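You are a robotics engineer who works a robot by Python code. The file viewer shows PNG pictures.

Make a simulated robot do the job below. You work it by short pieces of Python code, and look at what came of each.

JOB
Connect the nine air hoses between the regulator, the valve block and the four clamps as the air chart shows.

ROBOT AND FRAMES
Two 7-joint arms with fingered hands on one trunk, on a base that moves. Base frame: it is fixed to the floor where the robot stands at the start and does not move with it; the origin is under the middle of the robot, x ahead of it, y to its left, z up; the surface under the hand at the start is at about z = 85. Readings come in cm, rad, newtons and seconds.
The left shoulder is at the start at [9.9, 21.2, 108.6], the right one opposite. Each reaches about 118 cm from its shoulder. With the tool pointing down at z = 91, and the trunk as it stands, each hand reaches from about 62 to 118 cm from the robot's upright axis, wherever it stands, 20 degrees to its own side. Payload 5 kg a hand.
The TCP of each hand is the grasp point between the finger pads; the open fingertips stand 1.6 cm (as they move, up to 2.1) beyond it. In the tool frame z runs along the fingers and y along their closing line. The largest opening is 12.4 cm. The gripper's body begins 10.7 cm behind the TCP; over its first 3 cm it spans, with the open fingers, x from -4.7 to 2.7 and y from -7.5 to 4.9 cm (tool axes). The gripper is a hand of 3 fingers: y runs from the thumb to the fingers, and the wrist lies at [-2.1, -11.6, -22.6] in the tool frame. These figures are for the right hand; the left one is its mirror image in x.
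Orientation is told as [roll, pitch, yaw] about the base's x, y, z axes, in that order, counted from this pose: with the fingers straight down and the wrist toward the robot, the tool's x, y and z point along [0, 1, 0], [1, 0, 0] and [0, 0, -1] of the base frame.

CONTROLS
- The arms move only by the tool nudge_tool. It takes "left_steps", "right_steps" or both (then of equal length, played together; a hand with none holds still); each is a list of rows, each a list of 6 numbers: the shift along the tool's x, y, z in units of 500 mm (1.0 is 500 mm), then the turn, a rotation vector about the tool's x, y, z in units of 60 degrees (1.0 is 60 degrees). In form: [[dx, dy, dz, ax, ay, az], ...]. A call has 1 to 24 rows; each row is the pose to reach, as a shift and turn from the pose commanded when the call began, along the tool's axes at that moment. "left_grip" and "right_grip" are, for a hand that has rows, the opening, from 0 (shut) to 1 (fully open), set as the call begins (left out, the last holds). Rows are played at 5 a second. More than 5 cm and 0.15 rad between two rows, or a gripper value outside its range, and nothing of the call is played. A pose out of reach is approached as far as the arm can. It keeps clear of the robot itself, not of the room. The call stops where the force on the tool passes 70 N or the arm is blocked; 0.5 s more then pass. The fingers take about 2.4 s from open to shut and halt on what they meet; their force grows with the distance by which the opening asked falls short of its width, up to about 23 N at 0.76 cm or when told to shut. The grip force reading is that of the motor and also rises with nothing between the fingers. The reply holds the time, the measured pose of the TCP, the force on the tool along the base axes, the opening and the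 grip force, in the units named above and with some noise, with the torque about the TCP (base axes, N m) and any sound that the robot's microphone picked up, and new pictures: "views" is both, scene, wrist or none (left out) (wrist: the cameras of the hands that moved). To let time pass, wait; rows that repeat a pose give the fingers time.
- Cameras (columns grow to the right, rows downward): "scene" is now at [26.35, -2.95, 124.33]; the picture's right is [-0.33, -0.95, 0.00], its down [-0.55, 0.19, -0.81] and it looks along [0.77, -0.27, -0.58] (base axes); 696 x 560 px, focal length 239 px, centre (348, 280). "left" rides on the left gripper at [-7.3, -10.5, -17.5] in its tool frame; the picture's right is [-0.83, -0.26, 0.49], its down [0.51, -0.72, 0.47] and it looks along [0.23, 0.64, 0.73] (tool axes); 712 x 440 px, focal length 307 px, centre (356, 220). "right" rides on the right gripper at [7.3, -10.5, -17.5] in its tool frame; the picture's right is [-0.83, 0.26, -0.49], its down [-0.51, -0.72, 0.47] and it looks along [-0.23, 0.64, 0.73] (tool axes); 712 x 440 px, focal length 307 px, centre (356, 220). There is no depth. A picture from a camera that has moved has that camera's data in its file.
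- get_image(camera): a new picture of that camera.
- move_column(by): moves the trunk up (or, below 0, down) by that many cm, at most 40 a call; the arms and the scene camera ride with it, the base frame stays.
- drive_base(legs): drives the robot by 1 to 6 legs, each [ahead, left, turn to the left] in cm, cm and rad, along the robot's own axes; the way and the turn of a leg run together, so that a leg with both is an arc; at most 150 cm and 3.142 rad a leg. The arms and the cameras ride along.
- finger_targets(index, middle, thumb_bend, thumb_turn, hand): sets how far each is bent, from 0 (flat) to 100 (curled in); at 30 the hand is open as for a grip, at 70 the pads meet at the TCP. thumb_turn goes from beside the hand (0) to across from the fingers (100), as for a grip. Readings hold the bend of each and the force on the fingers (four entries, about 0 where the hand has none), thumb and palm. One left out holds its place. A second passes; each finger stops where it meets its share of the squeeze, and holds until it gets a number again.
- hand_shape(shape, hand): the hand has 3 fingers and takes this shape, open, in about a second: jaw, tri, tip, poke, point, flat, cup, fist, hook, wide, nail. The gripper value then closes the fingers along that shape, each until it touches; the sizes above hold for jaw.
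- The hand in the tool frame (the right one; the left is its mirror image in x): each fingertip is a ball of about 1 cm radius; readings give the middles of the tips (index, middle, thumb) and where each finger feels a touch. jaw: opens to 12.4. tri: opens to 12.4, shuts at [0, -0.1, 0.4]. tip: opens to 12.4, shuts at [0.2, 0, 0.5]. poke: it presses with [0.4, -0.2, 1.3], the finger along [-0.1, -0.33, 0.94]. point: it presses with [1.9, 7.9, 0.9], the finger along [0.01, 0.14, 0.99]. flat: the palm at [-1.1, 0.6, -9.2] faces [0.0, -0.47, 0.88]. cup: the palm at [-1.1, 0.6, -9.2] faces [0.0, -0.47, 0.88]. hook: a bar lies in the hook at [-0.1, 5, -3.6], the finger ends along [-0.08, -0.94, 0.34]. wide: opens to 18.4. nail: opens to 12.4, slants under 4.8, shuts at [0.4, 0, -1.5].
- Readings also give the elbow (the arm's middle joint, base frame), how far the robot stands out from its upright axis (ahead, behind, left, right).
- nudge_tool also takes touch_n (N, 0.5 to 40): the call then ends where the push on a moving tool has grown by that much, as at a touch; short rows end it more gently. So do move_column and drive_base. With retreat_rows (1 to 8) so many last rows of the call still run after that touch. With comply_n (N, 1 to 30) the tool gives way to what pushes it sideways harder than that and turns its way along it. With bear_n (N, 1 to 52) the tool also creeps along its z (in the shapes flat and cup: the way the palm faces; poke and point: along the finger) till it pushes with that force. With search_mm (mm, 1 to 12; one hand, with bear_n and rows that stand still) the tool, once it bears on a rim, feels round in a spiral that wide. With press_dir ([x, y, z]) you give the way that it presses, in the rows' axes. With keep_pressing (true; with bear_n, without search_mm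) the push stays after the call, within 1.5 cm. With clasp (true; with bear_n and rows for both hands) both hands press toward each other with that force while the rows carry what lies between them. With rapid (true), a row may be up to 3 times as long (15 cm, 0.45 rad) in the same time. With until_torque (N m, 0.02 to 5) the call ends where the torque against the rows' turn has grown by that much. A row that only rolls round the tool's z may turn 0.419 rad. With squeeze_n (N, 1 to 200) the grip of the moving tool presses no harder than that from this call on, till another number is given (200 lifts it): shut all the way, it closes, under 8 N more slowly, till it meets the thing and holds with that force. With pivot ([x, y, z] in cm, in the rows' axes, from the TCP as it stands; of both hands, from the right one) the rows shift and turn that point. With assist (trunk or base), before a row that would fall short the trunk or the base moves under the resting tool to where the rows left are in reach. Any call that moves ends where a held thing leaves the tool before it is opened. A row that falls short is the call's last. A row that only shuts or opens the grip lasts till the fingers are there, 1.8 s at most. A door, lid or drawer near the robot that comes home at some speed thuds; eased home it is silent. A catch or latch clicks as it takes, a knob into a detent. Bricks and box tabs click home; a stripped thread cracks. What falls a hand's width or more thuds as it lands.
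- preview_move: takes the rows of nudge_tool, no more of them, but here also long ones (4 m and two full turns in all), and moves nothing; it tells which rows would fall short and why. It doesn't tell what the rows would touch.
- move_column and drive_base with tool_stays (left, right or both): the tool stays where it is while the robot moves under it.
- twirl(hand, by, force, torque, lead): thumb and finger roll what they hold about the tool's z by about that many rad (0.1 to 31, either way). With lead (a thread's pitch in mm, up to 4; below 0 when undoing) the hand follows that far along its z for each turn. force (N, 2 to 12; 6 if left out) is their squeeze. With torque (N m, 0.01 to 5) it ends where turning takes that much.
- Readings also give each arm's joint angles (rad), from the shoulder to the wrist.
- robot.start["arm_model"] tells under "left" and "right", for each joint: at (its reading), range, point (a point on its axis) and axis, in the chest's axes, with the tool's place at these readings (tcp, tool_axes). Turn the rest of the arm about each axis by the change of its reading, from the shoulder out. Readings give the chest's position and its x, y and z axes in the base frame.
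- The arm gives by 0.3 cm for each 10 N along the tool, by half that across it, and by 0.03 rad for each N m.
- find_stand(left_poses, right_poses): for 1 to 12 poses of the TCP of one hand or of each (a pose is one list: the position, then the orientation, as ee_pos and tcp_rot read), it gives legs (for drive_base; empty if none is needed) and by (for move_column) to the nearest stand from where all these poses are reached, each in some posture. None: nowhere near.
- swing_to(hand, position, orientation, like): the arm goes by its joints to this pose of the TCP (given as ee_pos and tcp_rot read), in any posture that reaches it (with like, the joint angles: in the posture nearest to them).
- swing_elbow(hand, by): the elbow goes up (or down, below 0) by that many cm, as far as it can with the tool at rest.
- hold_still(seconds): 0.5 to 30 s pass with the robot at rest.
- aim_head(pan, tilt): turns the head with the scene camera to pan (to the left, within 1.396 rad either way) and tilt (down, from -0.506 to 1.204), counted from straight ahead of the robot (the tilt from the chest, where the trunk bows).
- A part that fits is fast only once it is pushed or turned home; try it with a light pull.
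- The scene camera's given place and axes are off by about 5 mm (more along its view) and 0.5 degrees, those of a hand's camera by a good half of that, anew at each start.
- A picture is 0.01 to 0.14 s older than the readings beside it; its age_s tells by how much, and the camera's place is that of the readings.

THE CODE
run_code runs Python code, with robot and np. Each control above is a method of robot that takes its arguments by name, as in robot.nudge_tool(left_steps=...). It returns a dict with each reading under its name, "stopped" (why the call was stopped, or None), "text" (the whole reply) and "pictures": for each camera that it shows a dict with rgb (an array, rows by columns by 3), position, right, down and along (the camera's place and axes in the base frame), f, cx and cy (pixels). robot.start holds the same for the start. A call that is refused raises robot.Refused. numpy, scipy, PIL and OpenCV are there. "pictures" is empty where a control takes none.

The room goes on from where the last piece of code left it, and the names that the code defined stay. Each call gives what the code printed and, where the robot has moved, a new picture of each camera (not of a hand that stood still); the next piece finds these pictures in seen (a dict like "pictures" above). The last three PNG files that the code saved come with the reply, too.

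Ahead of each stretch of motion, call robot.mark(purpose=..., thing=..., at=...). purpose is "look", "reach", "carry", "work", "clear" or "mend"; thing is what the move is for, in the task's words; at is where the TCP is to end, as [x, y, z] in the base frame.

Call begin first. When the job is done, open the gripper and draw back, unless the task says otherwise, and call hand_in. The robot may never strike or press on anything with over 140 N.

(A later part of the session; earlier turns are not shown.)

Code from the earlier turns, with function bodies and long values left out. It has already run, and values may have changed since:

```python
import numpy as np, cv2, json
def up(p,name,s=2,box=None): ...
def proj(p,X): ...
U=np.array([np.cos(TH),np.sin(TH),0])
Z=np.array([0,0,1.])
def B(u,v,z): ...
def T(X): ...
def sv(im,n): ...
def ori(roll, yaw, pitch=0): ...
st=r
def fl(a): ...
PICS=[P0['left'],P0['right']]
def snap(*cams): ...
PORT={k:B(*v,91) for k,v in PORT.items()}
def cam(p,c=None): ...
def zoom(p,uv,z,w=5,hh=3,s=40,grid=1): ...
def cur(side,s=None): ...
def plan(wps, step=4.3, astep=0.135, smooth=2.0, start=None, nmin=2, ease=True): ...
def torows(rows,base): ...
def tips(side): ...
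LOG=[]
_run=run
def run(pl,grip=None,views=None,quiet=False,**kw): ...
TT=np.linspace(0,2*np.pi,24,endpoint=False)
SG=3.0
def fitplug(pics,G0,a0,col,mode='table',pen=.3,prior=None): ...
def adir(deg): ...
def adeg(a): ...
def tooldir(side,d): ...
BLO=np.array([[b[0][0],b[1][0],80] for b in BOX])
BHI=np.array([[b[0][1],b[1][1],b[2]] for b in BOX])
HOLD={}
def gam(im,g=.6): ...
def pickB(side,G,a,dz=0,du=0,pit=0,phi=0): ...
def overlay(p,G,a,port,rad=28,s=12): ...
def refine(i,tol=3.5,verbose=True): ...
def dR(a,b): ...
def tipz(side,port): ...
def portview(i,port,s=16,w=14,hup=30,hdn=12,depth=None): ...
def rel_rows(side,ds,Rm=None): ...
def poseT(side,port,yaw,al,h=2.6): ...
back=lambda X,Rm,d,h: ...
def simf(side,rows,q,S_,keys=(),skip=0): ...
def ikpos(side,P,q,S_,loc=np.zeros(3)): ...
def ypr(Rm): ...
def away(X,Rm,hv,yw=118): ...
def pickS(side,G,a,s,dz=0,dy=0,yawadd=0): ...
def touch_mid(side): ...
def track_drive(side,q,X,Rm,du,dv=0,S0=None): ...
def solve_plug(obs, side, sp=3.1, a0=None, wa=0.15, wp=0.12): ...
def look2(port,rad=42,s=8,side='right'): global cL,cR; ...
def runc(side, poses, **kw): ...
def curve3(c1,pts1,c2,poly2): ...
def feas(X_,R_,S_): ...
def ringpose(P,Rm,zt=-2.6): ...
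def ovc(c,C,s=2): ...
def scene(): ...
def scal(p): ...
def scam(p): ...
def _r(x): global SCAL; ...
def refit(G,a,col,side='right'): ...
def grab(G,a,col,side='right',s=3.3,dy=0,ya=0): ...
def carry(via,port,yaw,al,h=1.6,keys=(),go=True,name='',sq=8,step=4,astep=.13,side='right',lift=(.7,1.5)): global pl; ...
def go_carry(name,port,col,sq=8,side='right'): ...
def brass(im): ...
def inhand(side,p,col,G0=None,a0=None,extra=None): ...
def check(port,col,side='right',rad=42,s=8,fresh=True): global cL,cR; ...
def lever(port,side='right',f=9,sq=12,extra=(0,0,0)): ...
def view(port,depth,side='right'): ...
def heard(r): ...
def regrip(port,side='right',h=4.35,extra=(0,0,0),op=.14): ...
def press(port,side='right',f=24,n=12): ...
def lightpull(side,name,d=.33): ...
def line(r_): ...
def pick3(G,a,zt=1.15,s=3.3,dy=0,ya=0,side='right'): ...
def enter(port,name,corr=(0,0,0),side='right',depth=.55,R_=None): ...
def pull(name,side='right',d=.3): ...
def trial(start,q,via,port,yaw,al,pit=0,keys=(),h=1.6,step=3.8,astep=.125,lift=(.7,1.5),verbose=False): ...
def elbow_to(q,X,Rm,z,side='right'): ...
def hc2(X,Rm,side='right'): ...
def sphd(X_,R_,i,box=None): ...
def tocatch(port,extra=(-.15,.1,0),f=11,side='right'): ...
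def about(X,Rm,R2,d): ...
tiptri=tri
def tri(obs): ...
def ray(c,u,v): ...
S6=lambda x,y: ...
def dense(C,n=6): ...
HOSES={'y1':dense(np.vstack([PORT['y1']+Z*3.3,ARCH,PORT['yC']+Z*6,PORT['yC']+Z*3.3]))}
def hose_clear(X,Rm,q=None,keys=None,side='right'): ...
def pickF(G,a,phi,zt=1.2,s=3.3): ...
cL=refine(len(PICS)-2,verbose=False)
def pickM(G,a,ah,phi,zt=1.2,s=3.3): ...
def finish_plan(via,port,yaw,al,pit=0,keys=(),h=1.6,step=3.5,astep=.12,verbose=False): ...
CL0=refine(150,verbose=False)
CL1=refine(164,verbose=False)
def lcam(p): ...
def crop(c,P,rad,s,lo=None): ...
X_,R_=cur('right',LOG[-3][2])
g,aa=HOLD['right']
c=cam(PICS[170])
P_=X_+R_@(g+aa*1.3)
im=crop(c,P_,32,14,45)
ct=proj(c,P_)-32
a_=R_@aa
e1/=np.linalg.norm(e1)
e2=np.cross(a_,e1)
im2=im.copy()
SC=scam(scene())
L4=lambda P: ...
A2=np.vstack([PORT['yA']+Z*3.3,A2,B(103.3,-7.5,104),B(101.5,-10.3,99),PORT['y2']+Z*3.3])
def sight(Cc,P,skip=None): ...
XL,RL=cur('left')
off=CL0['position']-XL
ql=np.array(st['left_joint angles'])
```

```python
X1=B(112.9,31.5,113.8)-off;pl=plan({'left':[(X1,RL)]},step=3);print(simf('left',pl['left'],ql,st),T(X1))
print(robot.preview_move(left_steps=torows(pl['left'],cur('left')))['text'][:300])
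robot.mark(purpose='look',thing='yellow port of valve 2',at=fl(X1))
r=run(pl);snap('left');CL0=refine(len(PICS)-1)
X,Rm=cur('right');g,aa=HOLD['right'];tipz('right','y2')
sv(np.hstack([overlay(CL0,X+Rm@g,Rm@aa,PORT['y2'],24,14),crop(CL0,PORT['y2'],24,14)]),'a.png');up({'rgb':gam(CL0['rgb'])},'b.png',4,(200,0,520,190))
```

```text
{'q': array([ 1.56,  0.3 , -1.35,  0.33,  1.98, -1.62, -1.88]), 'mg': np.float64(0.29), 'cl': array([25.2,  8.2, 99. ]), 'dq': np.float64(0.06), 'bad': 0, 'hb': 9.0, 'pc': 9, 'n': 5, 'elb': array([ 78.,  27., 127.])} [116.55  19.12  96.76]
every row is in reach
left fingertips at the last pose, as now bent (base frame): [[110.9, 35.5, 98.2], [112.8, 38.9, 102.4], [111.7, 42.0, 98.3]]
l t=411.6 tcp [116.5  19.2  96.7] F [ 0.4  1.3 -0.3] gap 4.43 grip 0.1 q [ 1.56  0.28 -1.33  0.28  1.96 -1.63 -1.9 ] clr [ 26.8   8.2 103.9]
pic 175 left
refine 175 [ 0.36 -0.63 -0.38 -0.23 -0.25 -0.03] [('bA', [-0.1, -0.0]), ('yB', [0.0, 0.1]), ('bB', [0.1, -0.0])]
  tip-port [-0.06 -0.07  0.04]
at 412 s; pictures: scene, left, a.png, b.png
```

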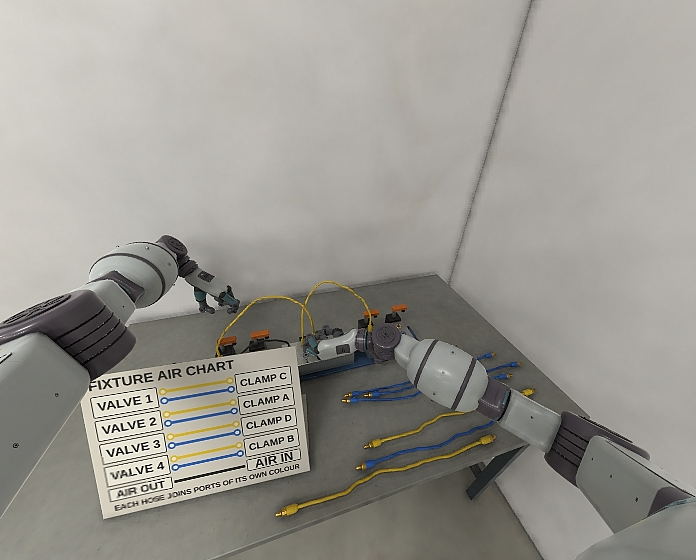

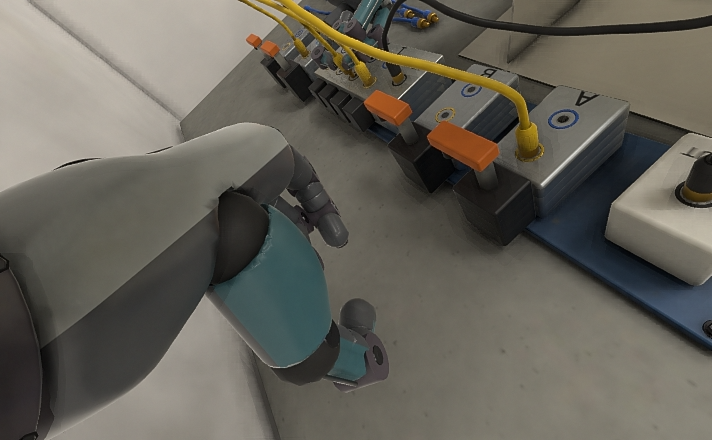

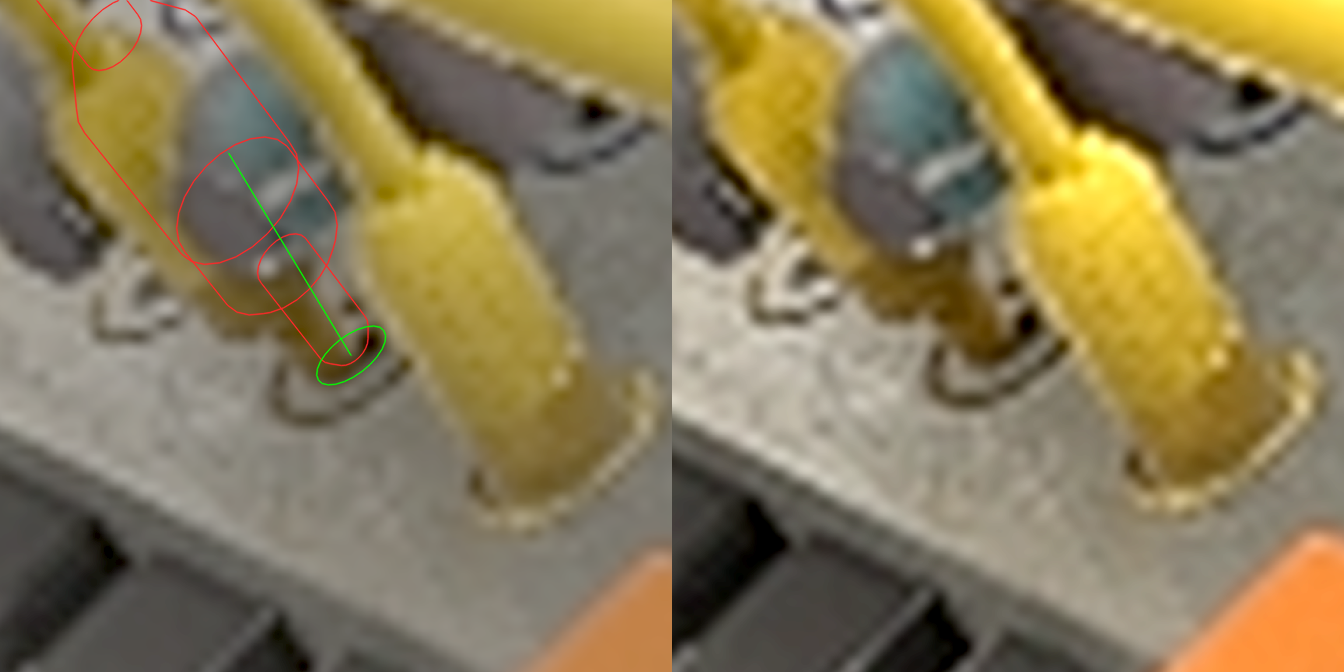

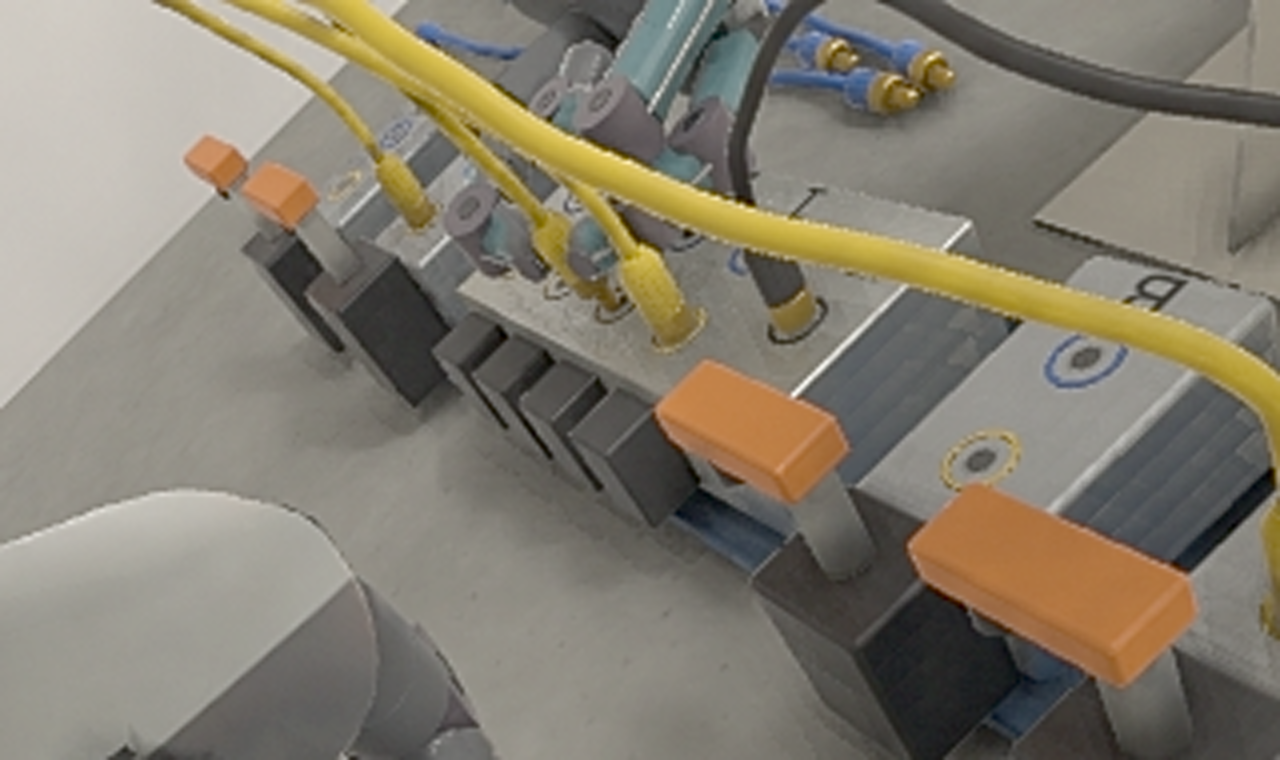

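```python
robot.mark(purpose='work',thing='yellow hose plug into valve 2',at=fl(cur('right')[0]-Z*.8))
g,aa=HOLD['right'];X,Rm=cur('right');HOLD['right']=(g+Rm.T@B(.26,-.08,0),aa)
r=run(rel_rows('right',[B(-.1,.05,.1),B(-.22,.12,.05),B(-.24,.1,-.15),B(-.27,.07,-.35),B(-.3,.04,-.55)]),touch_n=5);d=tipz('right','y2');print(line(r))
if d[2]<-.25: tocatch('y2',extra=(-.1,.05,0))
snap('left');c=lcam(PICS[-1]);sv(np.hstack([portview(c,'y2',depth=.85),portview(c,'y2')]),'a.png')
```

```text
STOPPED: stopped in row 5 (right hand): the force on the tool changed by as much as was asked; the commanded pose now lies on the row's line, as far along as the tool got
  > ['right_touch: [[0.49, 0.64, -1.5], -, [0.15, -0.81, -1.71]]']
r t=413.5 tcp [101.46 -10.07  94.23] F [ 0.3 -0.7  1.8] gap 0.81 grip 13.0 q [ 0.64  0.7  -0.76  1.72  2.05 -0.47 -2.75] clr [11.8 24.7 30.4]
  tip-port [-0.   -0.15 -0.29]
F [ 0.29 -0.66  1.8 ] acts at [ 99.19 -11.11  94.3 ]
lever by [-0.25 -0.43  0.  ]
  > ['right_mean force: [-0.14, 2.1, 7.45]', 'right_touch: [[0.54, 0.61, -1.52], -, [0.14, -0.76, -1.67]]']
r t=414.9 tcp [101.17 -10.24  93.76] F [-0.7  2.4  9.4] gap 0.72 grip 18.4 q [ 0.62  0.7  -0.74  1.72  2.06 -0.48 -2.77] clr [11.6 24.8 30.7]
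right tips [ 0.56  1.27 -1.37] [ 0.09 -1.62 -1.75] world [99.31 -9.73 93.46] [100.32 -12.46  93.96] ff [15.9, 0.0, 0.0, 0.0, 14.9, 0.0]
pinch-port [-0.18  0.24  2.65] F [-0.71  2.35  9.4 ] acts at [ 99.96 -10.11  94.3 ] []
pic 176 left
at 415 s; pictures: scene, right, a.png
```

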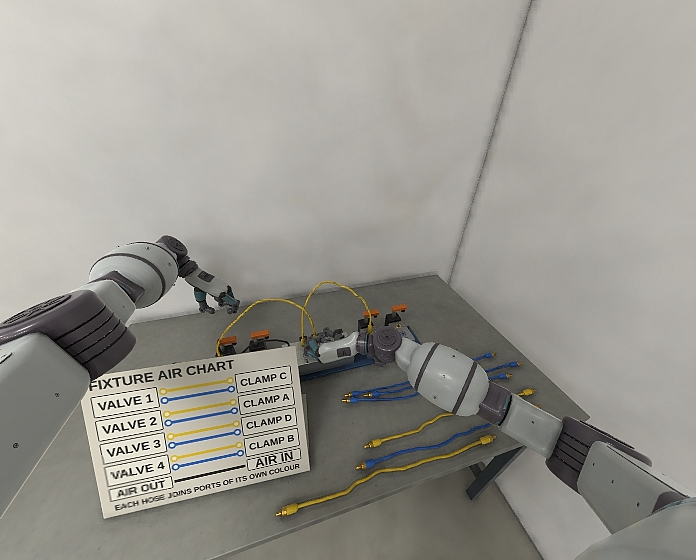

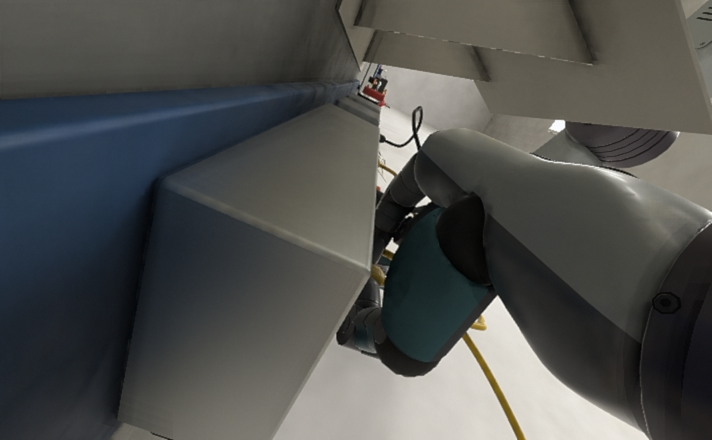

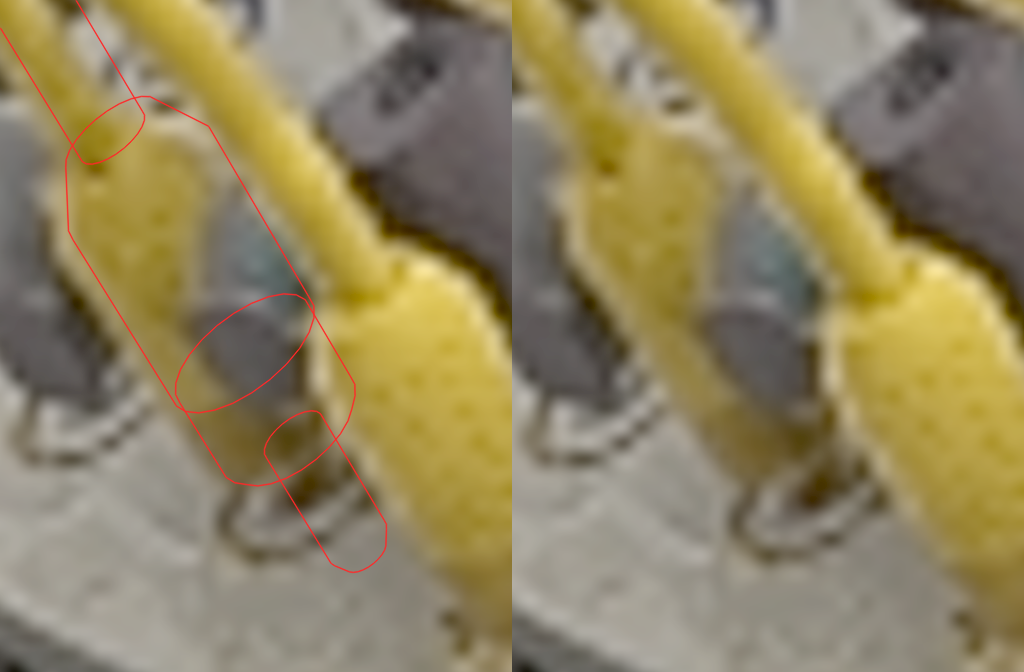

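```python
r=regrip('y2',extra=(-.15,-.1,0),op=.13)
ok=press('y2',n=9);print(ok,line(st))
def lview(ports,depth=1.25):
    snap('left');c=lcam(PICS[-1]);sv(np.hstack([portview(c,p_,depth=depth) for p_ in ports]),'a.png');return c
if ok: pull('yellow hose plug in valve 2')
c=lview(['y2','y1'])
```

```text
r t=416.4 tcp [101.03 -10.43  95.69] F [-0.7  0.   0. ] gap 1.76 grip 0.0 q [ 0.64  0.72 -0.75  1.76  2.03 -0.46 -2.71] clr [12.2 24.9 29.6]
  > ['right_mean force: [-1.99, 1.45, 22.97]', 'right_touch: [[0.85, 0.44, -1.15], -, [0.67, -0.69, -0.7]]']
r t=419.7 tcp [100.75 -10.24  95.  ] F [-2.   0.7 23.9] gap 0.05 grip 20.4 q [ 0.62  0.71 -0.74  1.74  2.03 -0.47 -2.72] clr [11.7 24.7 30.2]
right tips [ 0.56  0.86 -1.4 ] [-0.07 -1.26 -1.55] world [ 99.05 -10.11  94.69] [ 99.95 -12.04  95.32] ff [24.9, 0.0, 0.1, 0.0, 16.1, 0.0]
pinch-port [-0.05  0.46  3.35]
False F [-2.02  0.65 23.9 ] acts at [ 99.72 -10.43  94.3 ]
pic 177 left
at 420 s; pictures: scene, right, a.png
```

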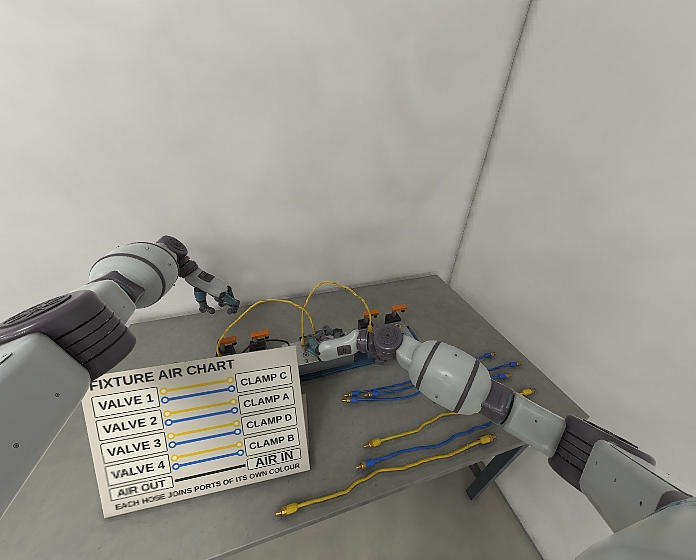

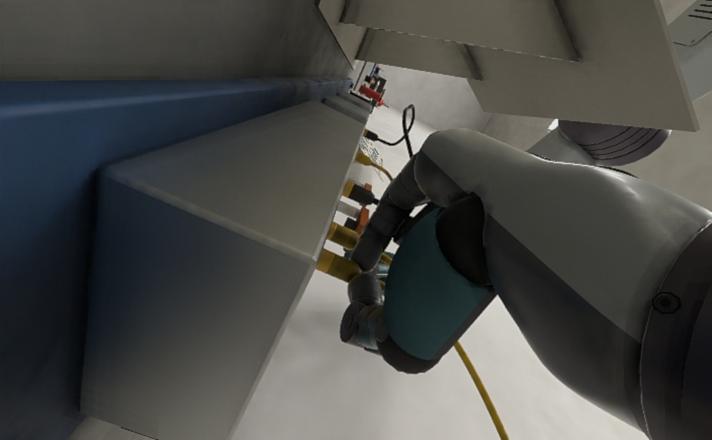

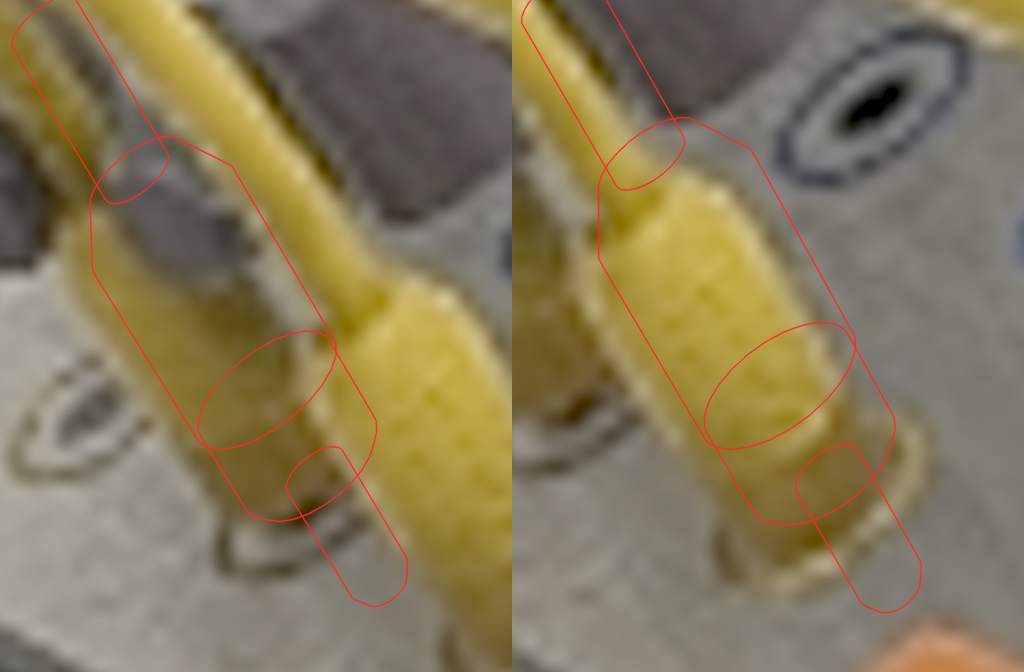

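```python
def wiggle(port,tgt=(-.2,.12),f=27,side='right'):
    X,Rm=cur(side);e=T(X+Rm@touch_mid(side)-PORT[port]);d=B(tgt[0]-e[0],tgt[1]-e[1],0);print('shift',T(d))
    r=run(rel_rows(side,[d*k/3 for k in(1,2,3,3,3,3)]),grip={side:0},bear_n=f,press_dir=tooldir(side,-Z));X,Rm=cur(side);print('pinch-port',T(X+Rm@touch_mid(side)-PORT[port]),line(r))
    return any('snap' in l for l in heard(r))
def lview(ports,depth=1.25):
    snap('left');c=refine(len(PICS)-1,verbose=False);sv(np.hstack([portview(c,p_,depth=depth) for p_ in ports]),'a.png');return c
ok=wiggle('y2');print(ok)
if ok: pull('yellow hose plug in valve 2')
c=lview(['y2','y1'])
```

```text
shift [-0.15 -0.34  0.  ]
  > ['right_mean force: [-3.07, 3.85, 23.66]', 'right_touch: [[0.84, 0.35, -1.07], -, [0.6, -0.72, -0.84]]', 'heard: snap']
r t=421.2 tcp [100.63 -10.63  94.66] F [-3.1  3.9 28.7] gap 0.0 grip 20.0 q [ 0.61  0.7  -0.72  1.74  2.04 -0.48 -2.75] clr [11.8 24.9 30.5]
pinch-port [-0.16  0.01  3.06] F [-3.09  3.88 28.7 ] acts at [ 99.54 -10.79  94.3 ]
True
  > ['right_touch: [[0.94, 0.17, -1.08], -, [1.01, -0.57, -0.82]]']
r t=423.2 tcp [100.7  -10.52  95.2 ] F [1.3 1.7 0.4] gap 0.0 grip 19.8 q [ 0.61  0.71 -0.73  1.76  2.02 -0.47 -2.72] clr [11.9 24.9 30.1]
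pull [] None
pic 178 left
at 423 s; pictures: scene, left, a.png
```

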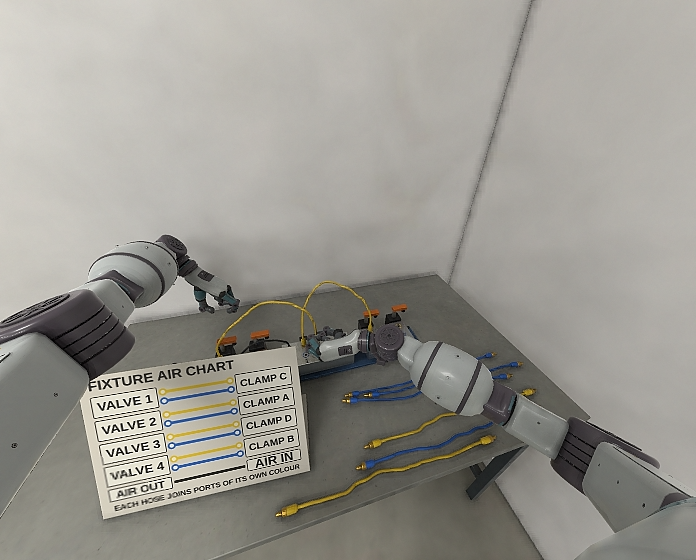

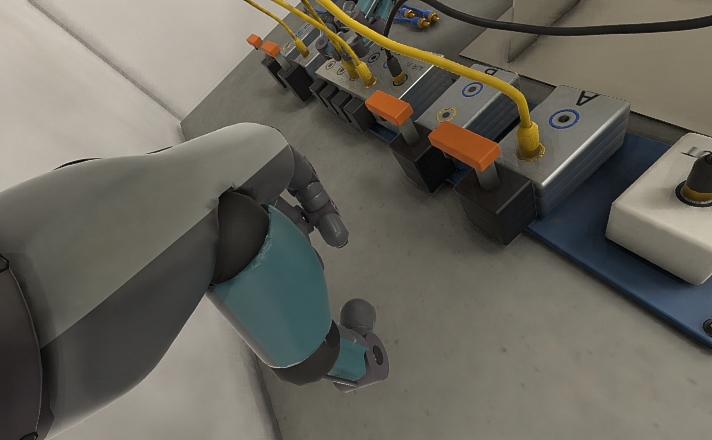

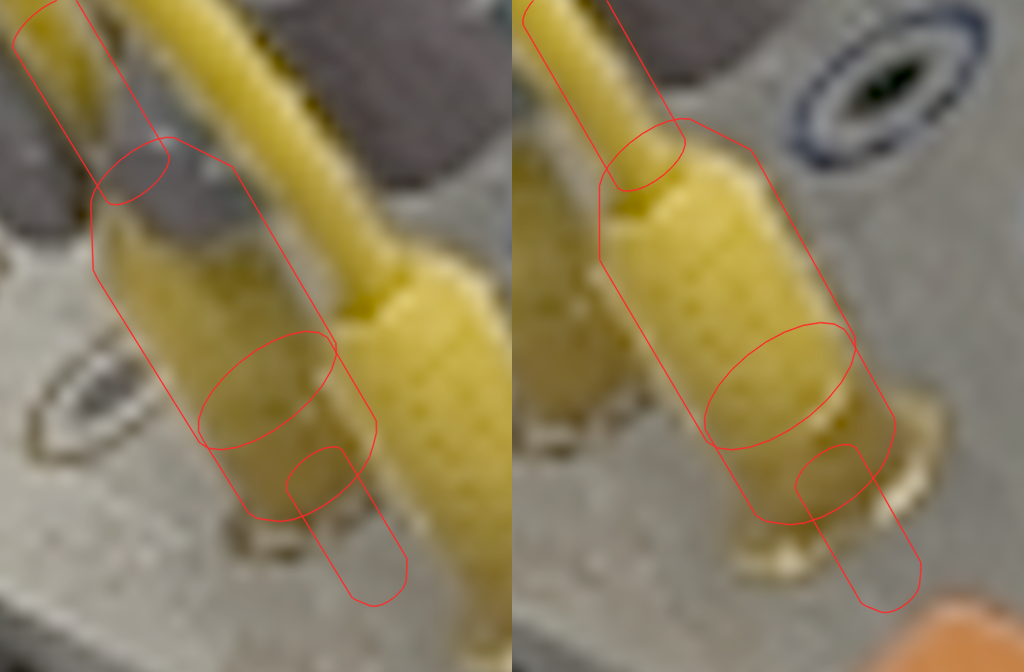

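```python
SC=scam(scene())
G,a,ov,sc=fitplug([SC],B(62.4,-48.5,85.75),adir(-88),'y');print(T(G),adeg(a),sc);sv(np.hstack([ov,gam(zoom(SC,(63,-49),85.75,7,5,33,1))]),'a.png')
X,Rm=cur('right');hv=pickB('right',G,a,5)
w=[back(X,Rm,1.5,.4),back(X,Rm,4.5,2.5),(B(88,-21,101),ori(-52,128)),(B(73,-38,98),ori(-15,165)),(hv[0]+B(1,1,2.5),hv[1]),hv]
plA=plan({'right':w});s1=simf('right',plA['right'],np.array(st['right_joint angles']),st,('y1',),1);print(s1,min(hose_clear(*x) for x in plA['right'][2:]))
pk=pickS('right',G,a,3.3);pk=(np.r_[pk[0][:2],84.5],pk[1]);q2=simf('right',[((hv[0]+pk[0])/2,pk[1]),pk],s1['q'],st);print(q2)
HOLD['right']=(np.array([.8,-.2,-1.2]),np.array([1.,-.02,-.08]))
viaD=[(B(67,-52,96),ori(-4,140)),(B(82,-52,101),ori(-20,85)),(B(96,-46,101),ori(-60,68))]
p_,s_=trial(pk,q2['q'],viaD,'yD',68,82,keys=('yC',));print(min(hose_clear(*x) for x in p_['right']))
```

```text
[ 61.99 -48.54  85.75] -89.95378199781871 2.054368257522583
{'q': array([ 0.86,  1.37, -1.14,  2.12,  1.61, -1.74, -2.4 ]), 'mg': np.float64(0.23), 'cl': array([ 9.3, 26. , 13.3]), 'dq': np.float64(0.13), 'bad': 0, 'hb': 5.0, 'pc': np.float64(4.6), 'n': 19, 'elb': array([ 41., -72., 127.])} (6.5, 0)
{'q': array([ 0.82,  1.32, -1.19,  2.05,  1.54, -1.68, -2.43]), 'mg': np.float64(0.3), 'cl': array([36.9, 40.4, 13.6]), 'dq': np.float64(0.04), 'bad': 0, 'hb': 1.5, 'pc': 9, 'n': 2, 'elb': array([ 42., -72., 125.])}
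{'q': array([ 0.34,  0.99, -0.54,  1.9 , -0.68, -0.3 ,  0.13]), 'mg': np.float64(0.3), 'cl': array([30.8, 37.6, 11.4]), 'dq': np.float64(0.56), 'bad': 0, 'hb': 2.4, 'pc': np.float64(3.1), 'n': 28, 'elb': array([ 39., -65., 109.])} | seated hb 1.3 pc 2.6 cl [31.2 37.4 21.3] hchart 30.8
(3.0, 3)
at 423 s; pictures: a.png
```

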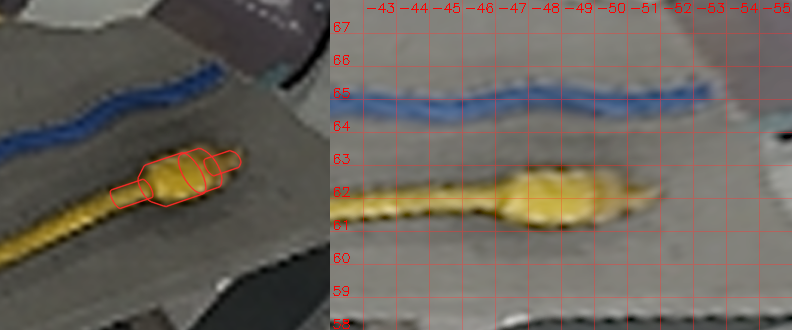

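```python
for viaD in ([(B(68,-52,96),ori(-2,130)),(B(82,-52,101),ori(-12,70)),(B(95,-46,101),ori(-55,60))],[(B(68,-52,96),ori(-2,130)),(B(82,-52,101),ori(-15,72)),(B(95,-46,101),ori(-55,58))]):
  for yw in(62,66):
    p_,s_=trial(pk,q2['q'],viaD,'yD',yw,82,keys=('yC',));print(min(hose_clear(*x) for x in p_['right']))
robot.mark(purpose='clear',thing='yellow hose plug in valve 2',at=fl(w[1][0]))
run({'right':[(X,Rm)]*2+plA['right'][:3]},grip={'right':.14},quiet=True)
robot.mark(purpose='reach',thing='yellow hose for clamp D, right plug',at=fl(hv[0]))
r=run({'right':plA['right'][3:]},grip={'right':.18})
G,a=refit(G,a,'y');tips('right')
snap('left');c=refine(len(PICS)-1);sv(np.hstack([portview(c,k,depth=1.25) for k in('y2','y1','IN')]),'b.png')
```

```text
{'q': array([ 0.52,  1.07, -0.81,  1.92, -0.75, -0.54,  0.31]), 'mg': np.float64(0.3), 'cl': array([30.2, 35.5, 11.4]), 'dq': np.float64(0.38), 'bad': 0, 'hb': 1.7, 'pc': np.float64(2.7), 'n': 31, 'elb': array([ 43., -67., 113.])} | seated hb 1.3 pc 2.1 cl [30.6 35.5 19.3] hchart 30.2
(2.5, 4)
{'q': array([ 0.48,  1.07, -0.75,  1.91, -0.8 , -0.43,  0.34]), 'mg': np.float64(0.3), 'cl': array([30.5, 37. , 11.4]), 'dq': np.float64(0.39), 'bad': 0, 'hb': 2.1, 'pc': np.float64(3.0), 'n': 31, 'elb': array([ 42., -67., 113.])} | seated hb 1.3 pc 2.4 cl [31.  36.9 19.3] hchart 30.5
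(2.9, 3)
{'q': array([ 0.54,  1.07, -0.84,  1.92, -0.76, -0.55,  0.33]), 'mg': np.float64(0.3), 'cl': array([30.1, 35.6, 11.4]), 'dq': np.float64(0.4), 'bad': 0, 'hb': 1.7, 'pc': np.float64(2.7), 'n': 31, 'elb': array([ 43., -67., 113.])} | seated hb 1.3 pc 2.1 cl [30.6 35.5 19.1] hchart 30.1
(2.5, 4)
{'q': array([ 0.5 ,  1.08, -0.78,  1.91, -0.81, -0.44,  0.37]), 'mg': np.float64(0.3), 'cl': array([30.4, 37. , 11.4]), 'dq': np.float64(0.39), 'bad': 0, 'hb': 2.1, 'pc': np.float64(3.0), 'n': 31, 'elb': array([ 42., -67., 113.])} | seated hb 1.3 pc 2.4 cl [31. 37. 19.] hchart 30.4
(2.9, 3)
r t=429.2 tcp [ 61.77 -47.75  89.87] F [-0.2 -0.5 -0.7] gap 2.11 grip 0.1 q [ 0.86  1.37 -1.13  2.13  1.61 -1.75 -2.4 ] clr [37.1 40.9 13.3]
pic 179 right
plug [ 62.38 -48.8   85.75] dir -90.1 score 2.21
right tips [ 0.56  2.11 -1.42] [ 0.31 -2.06 -1.69] world [ 59.65 -48.32  91.28] [ 63.82 -48.06  91.56] ff [0.1, 0.0, 0.1, 0.0, 0.1, 0.1]
pic 180 left
refine 180 [ 2.26  0.1  -0.27 -0.32 -0.05  0.45] [('y3', [0.0, -0.1]), ('y4', [-0.1, 0.1]), ('b2', [-0.1, -0.2]), ('b3', [-0.2, -0.1]), ('bC', [0.1, 0.1]), ('yD', [-0.0, 0.1]), ('bD', [0.3, -0.1]), ('yB', [0.0, 0.1]), ('bB', [-0.0, 0.0])]
at 429 s; pictures: scene, right, a.png, b.png
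```

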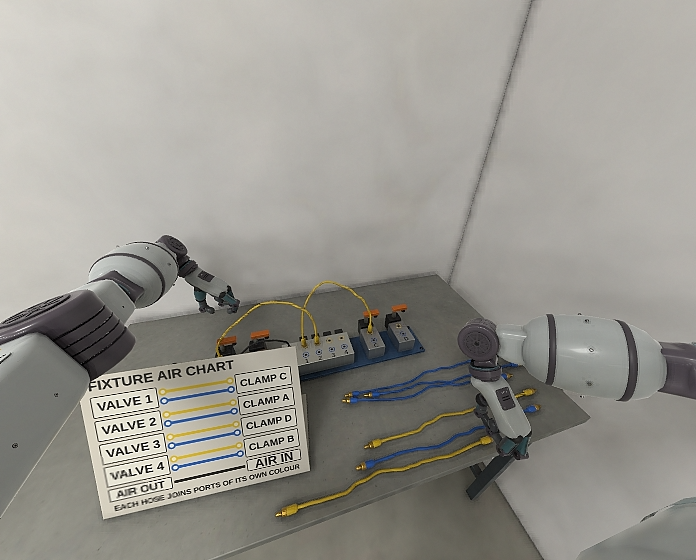

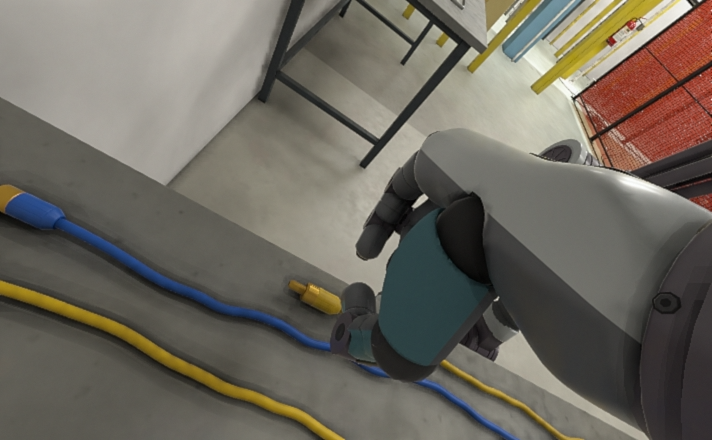

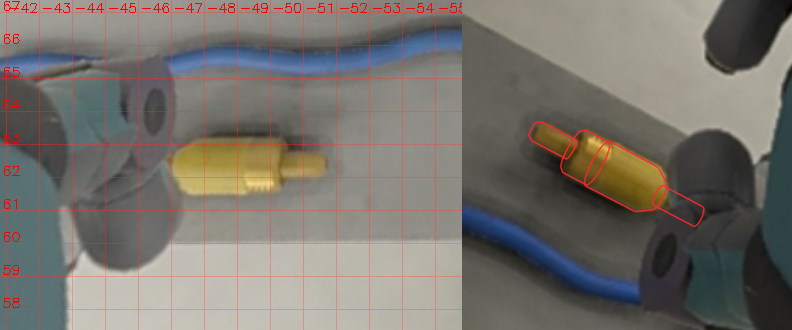

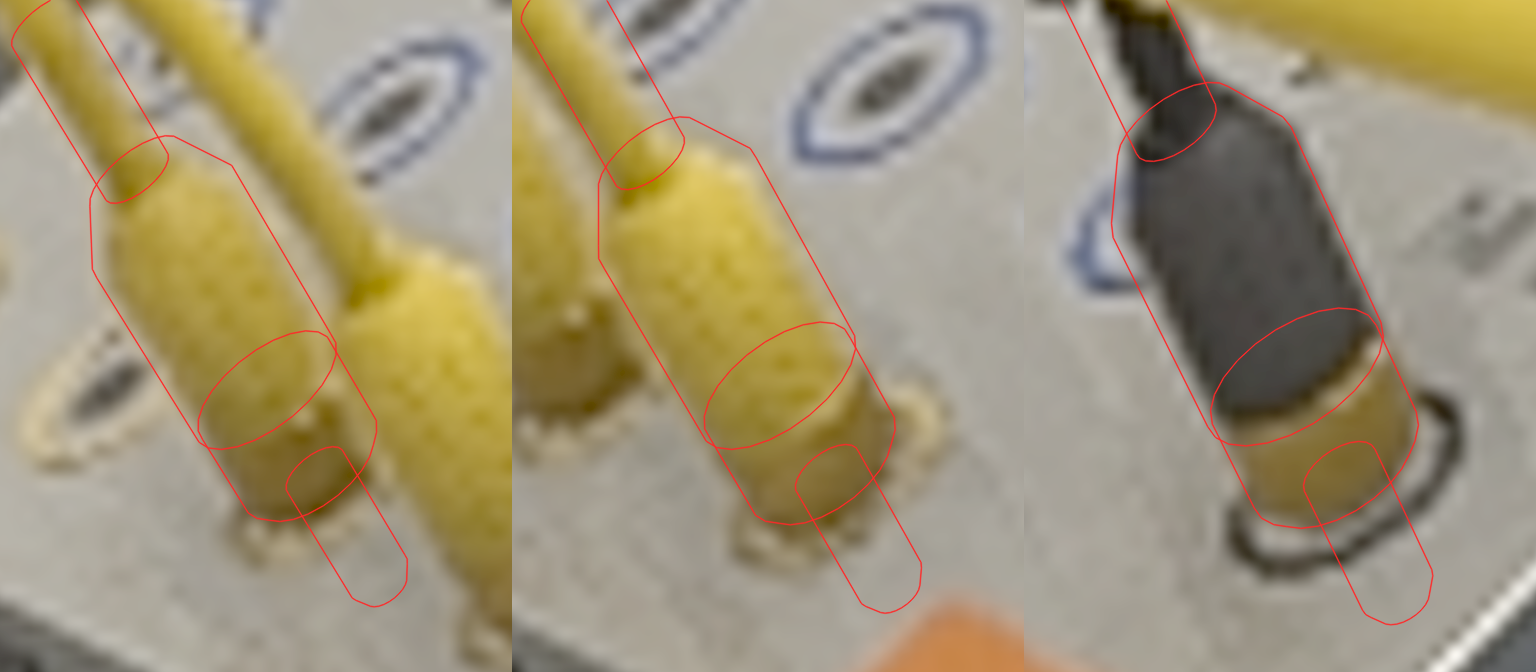

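```python
print([(i,l[2]['time'],heard(l[2])) for i,l in enumerate(LOG) if heard(l[2])])
def run(pl,grip=None,views=None,quiet=False,**kw):
    s0=st;r=_run(pl,grip,views,quiet,**kw);LOG.append((s0,pl,r))
    if quiet and heard(r): print('  >',heard(r))
    return r
robot.mark(purpose='reach',thing='yellow hose for clamp D, right plug',at=fl(pickS('right',G,a,3.3)[0]))
r=grab(G,a,'y')
viaD=[(B(68,-52,96),ori(-2,130)),(B(82,-52,101),ori(-12,70)),(B(95,-46,101),ori(-55,60))]
pl,s_=trial(cur('right'),np.array(st['right_joint angles']),viaD,'yD',66,82,keys=('yC',),astep=.11)
robot.mark(purpose='carry',thing='yellow hose plug to clamp D',at=fl(pl['right'][-1][0]))
r=run({'right':pl['right'][:3]},grip={'right':0},squeeze_n=11);m=touch_mid('right');print(m)
if m is not None and m[2]>-1.5 and s_['bad']==0:
    r=run({'right':pl['right'][3:]});tips('right');check('yD','y')
```

```text
[(26, 169.8, ['heard: thud, thud']), (39, 203.6, ['heard: snap']), (40, 205.1, ['heard: pop']), (41, 207.0, ['heard: snap']), (58, 245.3, ['heard: snap']), (85, 305.6, ['heard: snap']), (94, 321.1, ['heard: thud']), (109, 352.5, ['heard: snap']), (124, 388.2, ['heard: snap']), (140, 421.2, ['heard: snap'])]
down [ 62.12 -48.19  84.59] [0.4, 0.0, 6.1] [[1.02, 1.52, -0.42], None, None]
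  > ['right_mean force: [0.94, -0.09, 2.64]', 'right_touch: [[0.48, 0.44, -1.37], -, [0.24, -0.86, -1.42]]']
r t=432.9 tcp [ 62.21 -48.15  84.49] F [ 0.  -0.5  2.9] gap 0.84 grip 5.6 q [ 0.81  1.32 -1.16  2.04  1.55 -1.7  -2.44] clr [37.3 40.7 14.1]
right tips [ 0.59  1.2  -1.34] [ 0.24 -1.78 -1.69] world [ 61.02 -48.74  85.83] [ 64.   -48.41  86.17] ff [3.8, 0.0, 0.0, 0.0, 4.1, 0.0]
{'q': array([ 0.45,  1.05, -0.71,  1.9 , -0.77, -0.41,  0.3 ]), 'mg': np.float64(0.28), 'cl': array([30.5, 37. , 11.5]), 'dq': np.float64(0.33), 'bad': 0, 'hb': 2.1, 'pc': np.float64(3.0), 'n': 35, 'elb': array([ 41., -67., 112.])} | seated hb 1.3 pc 2.4 cl [31.  36.9 19.7] hchart 30.5
  > ['right_touch: [[0.42, 0.51, -1.32], -, [0.32, -0.88, -1.48]]']
r t=434.0 tcp [ 62.3  -48.19  86.96] F [-1.2  0.  -0.7] gap 0.76 grip 10.8 q [ 0.82  1.34 -1.14  2.07  1.58 -1.72 -2.42] clr [37.3 40.9 13.6]
[ 0.37 -0.18 -1.4 ]
  > ['right_touch: [[0.41, 0.51, -1.27], -, [0.26, -0.81, -1.55]]']
r t=441.2 tcp [102.   -41.54  96.23] F [-0.1 -0.2 -0.6] gap 0.76 grip 10.6 q [ 0.43  1.04 -0.68  1.91 -0.78 -0.4   0.28] clr [30.6 37.  19.3]
right tips [ 0.64  1.25 -1.51] [ 0.23 -1.63 -1.76] world [101.06 -39.76  95.79] [ 99.72 -42.32  96.23] ff [9.1, 0.0, 0.0, 0.0, 9.1, 0.0]
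pic 181 left
pic 182 right
inhand G [ 0.44 -0.36 -1.29] a [ 0.99 -0.11  0.03] tip [ 3.42 -0.68 -1.19] touch [ 0.33 -0.15 -1.41] cost 0.92
own tip-port [-0.06 -0.5   1.93] [-0.13 -0.06 -0.99]
at 442 s; pictures: scene, right, a.png, b.png
```

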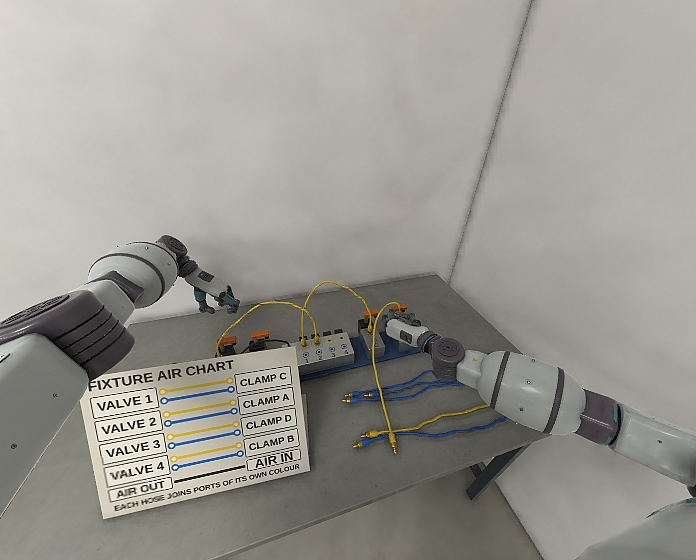

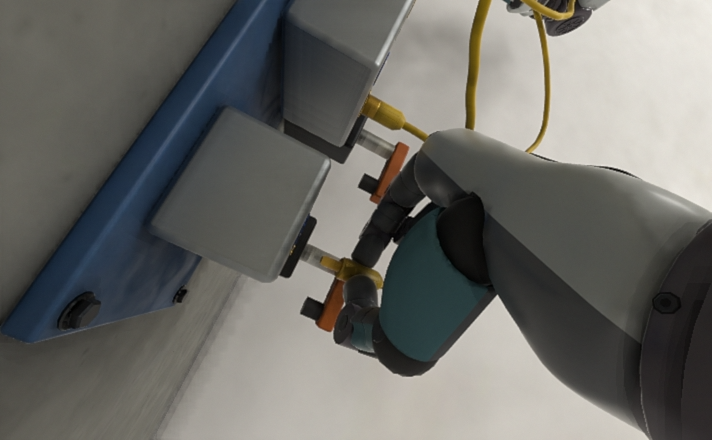

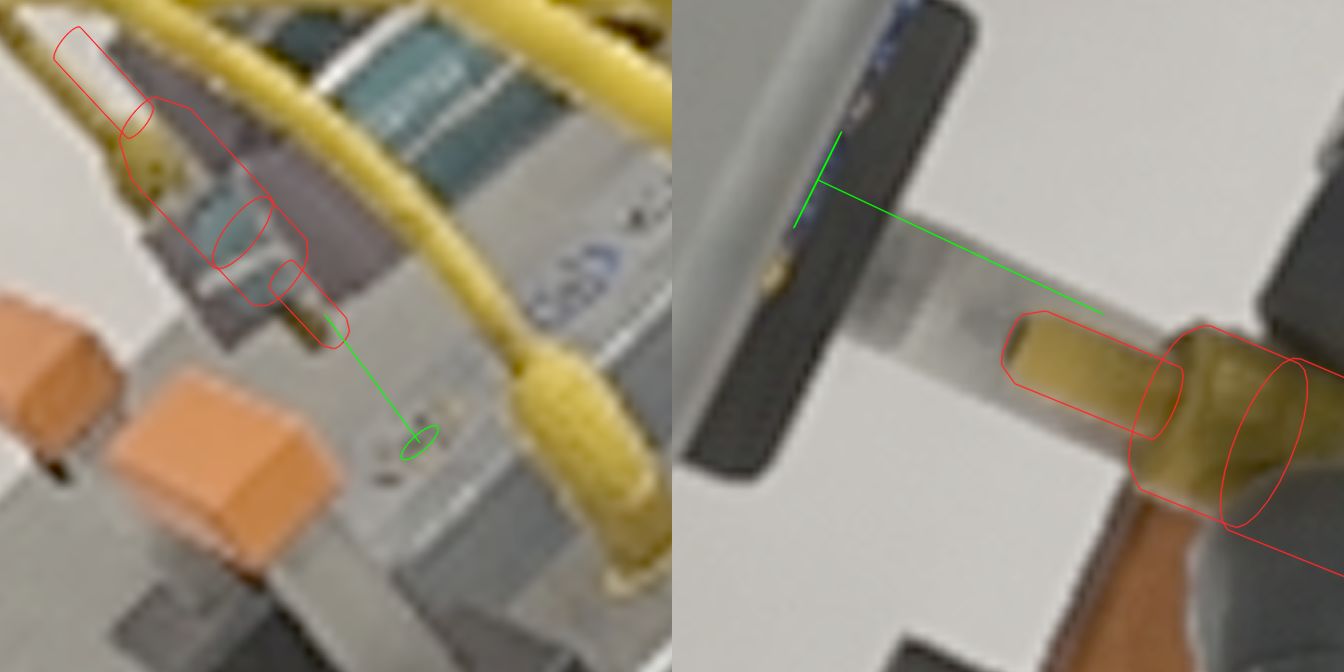

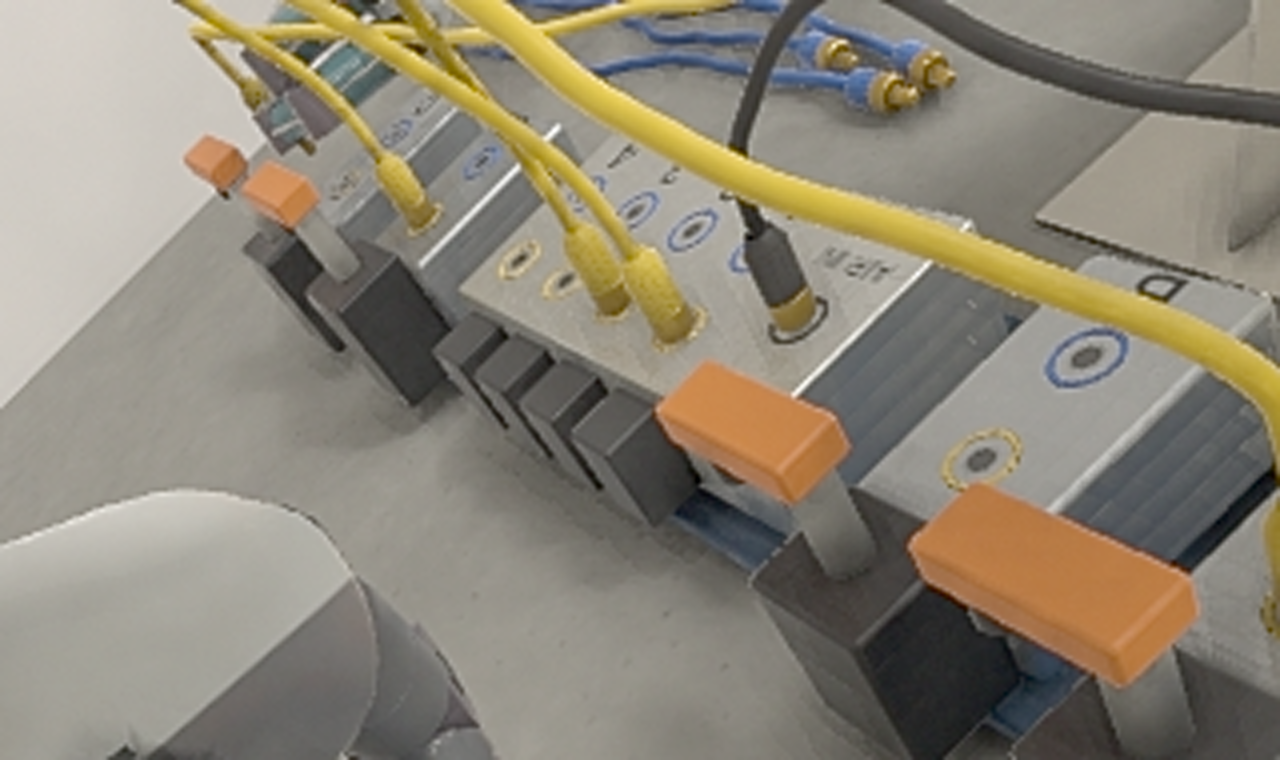

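```python
tiptri('yD',(316,346),(1016,346),(126,150))
```

```text
cost 5.5 tool tip [ 3.33 -0.6  -0.95] a [ 0.98 -0.17  0.02]
tip-port [ 0.19 -0.52  1.99] [-0.17 -0.11 -0.98]
at 442 s; pictures: a.png
```

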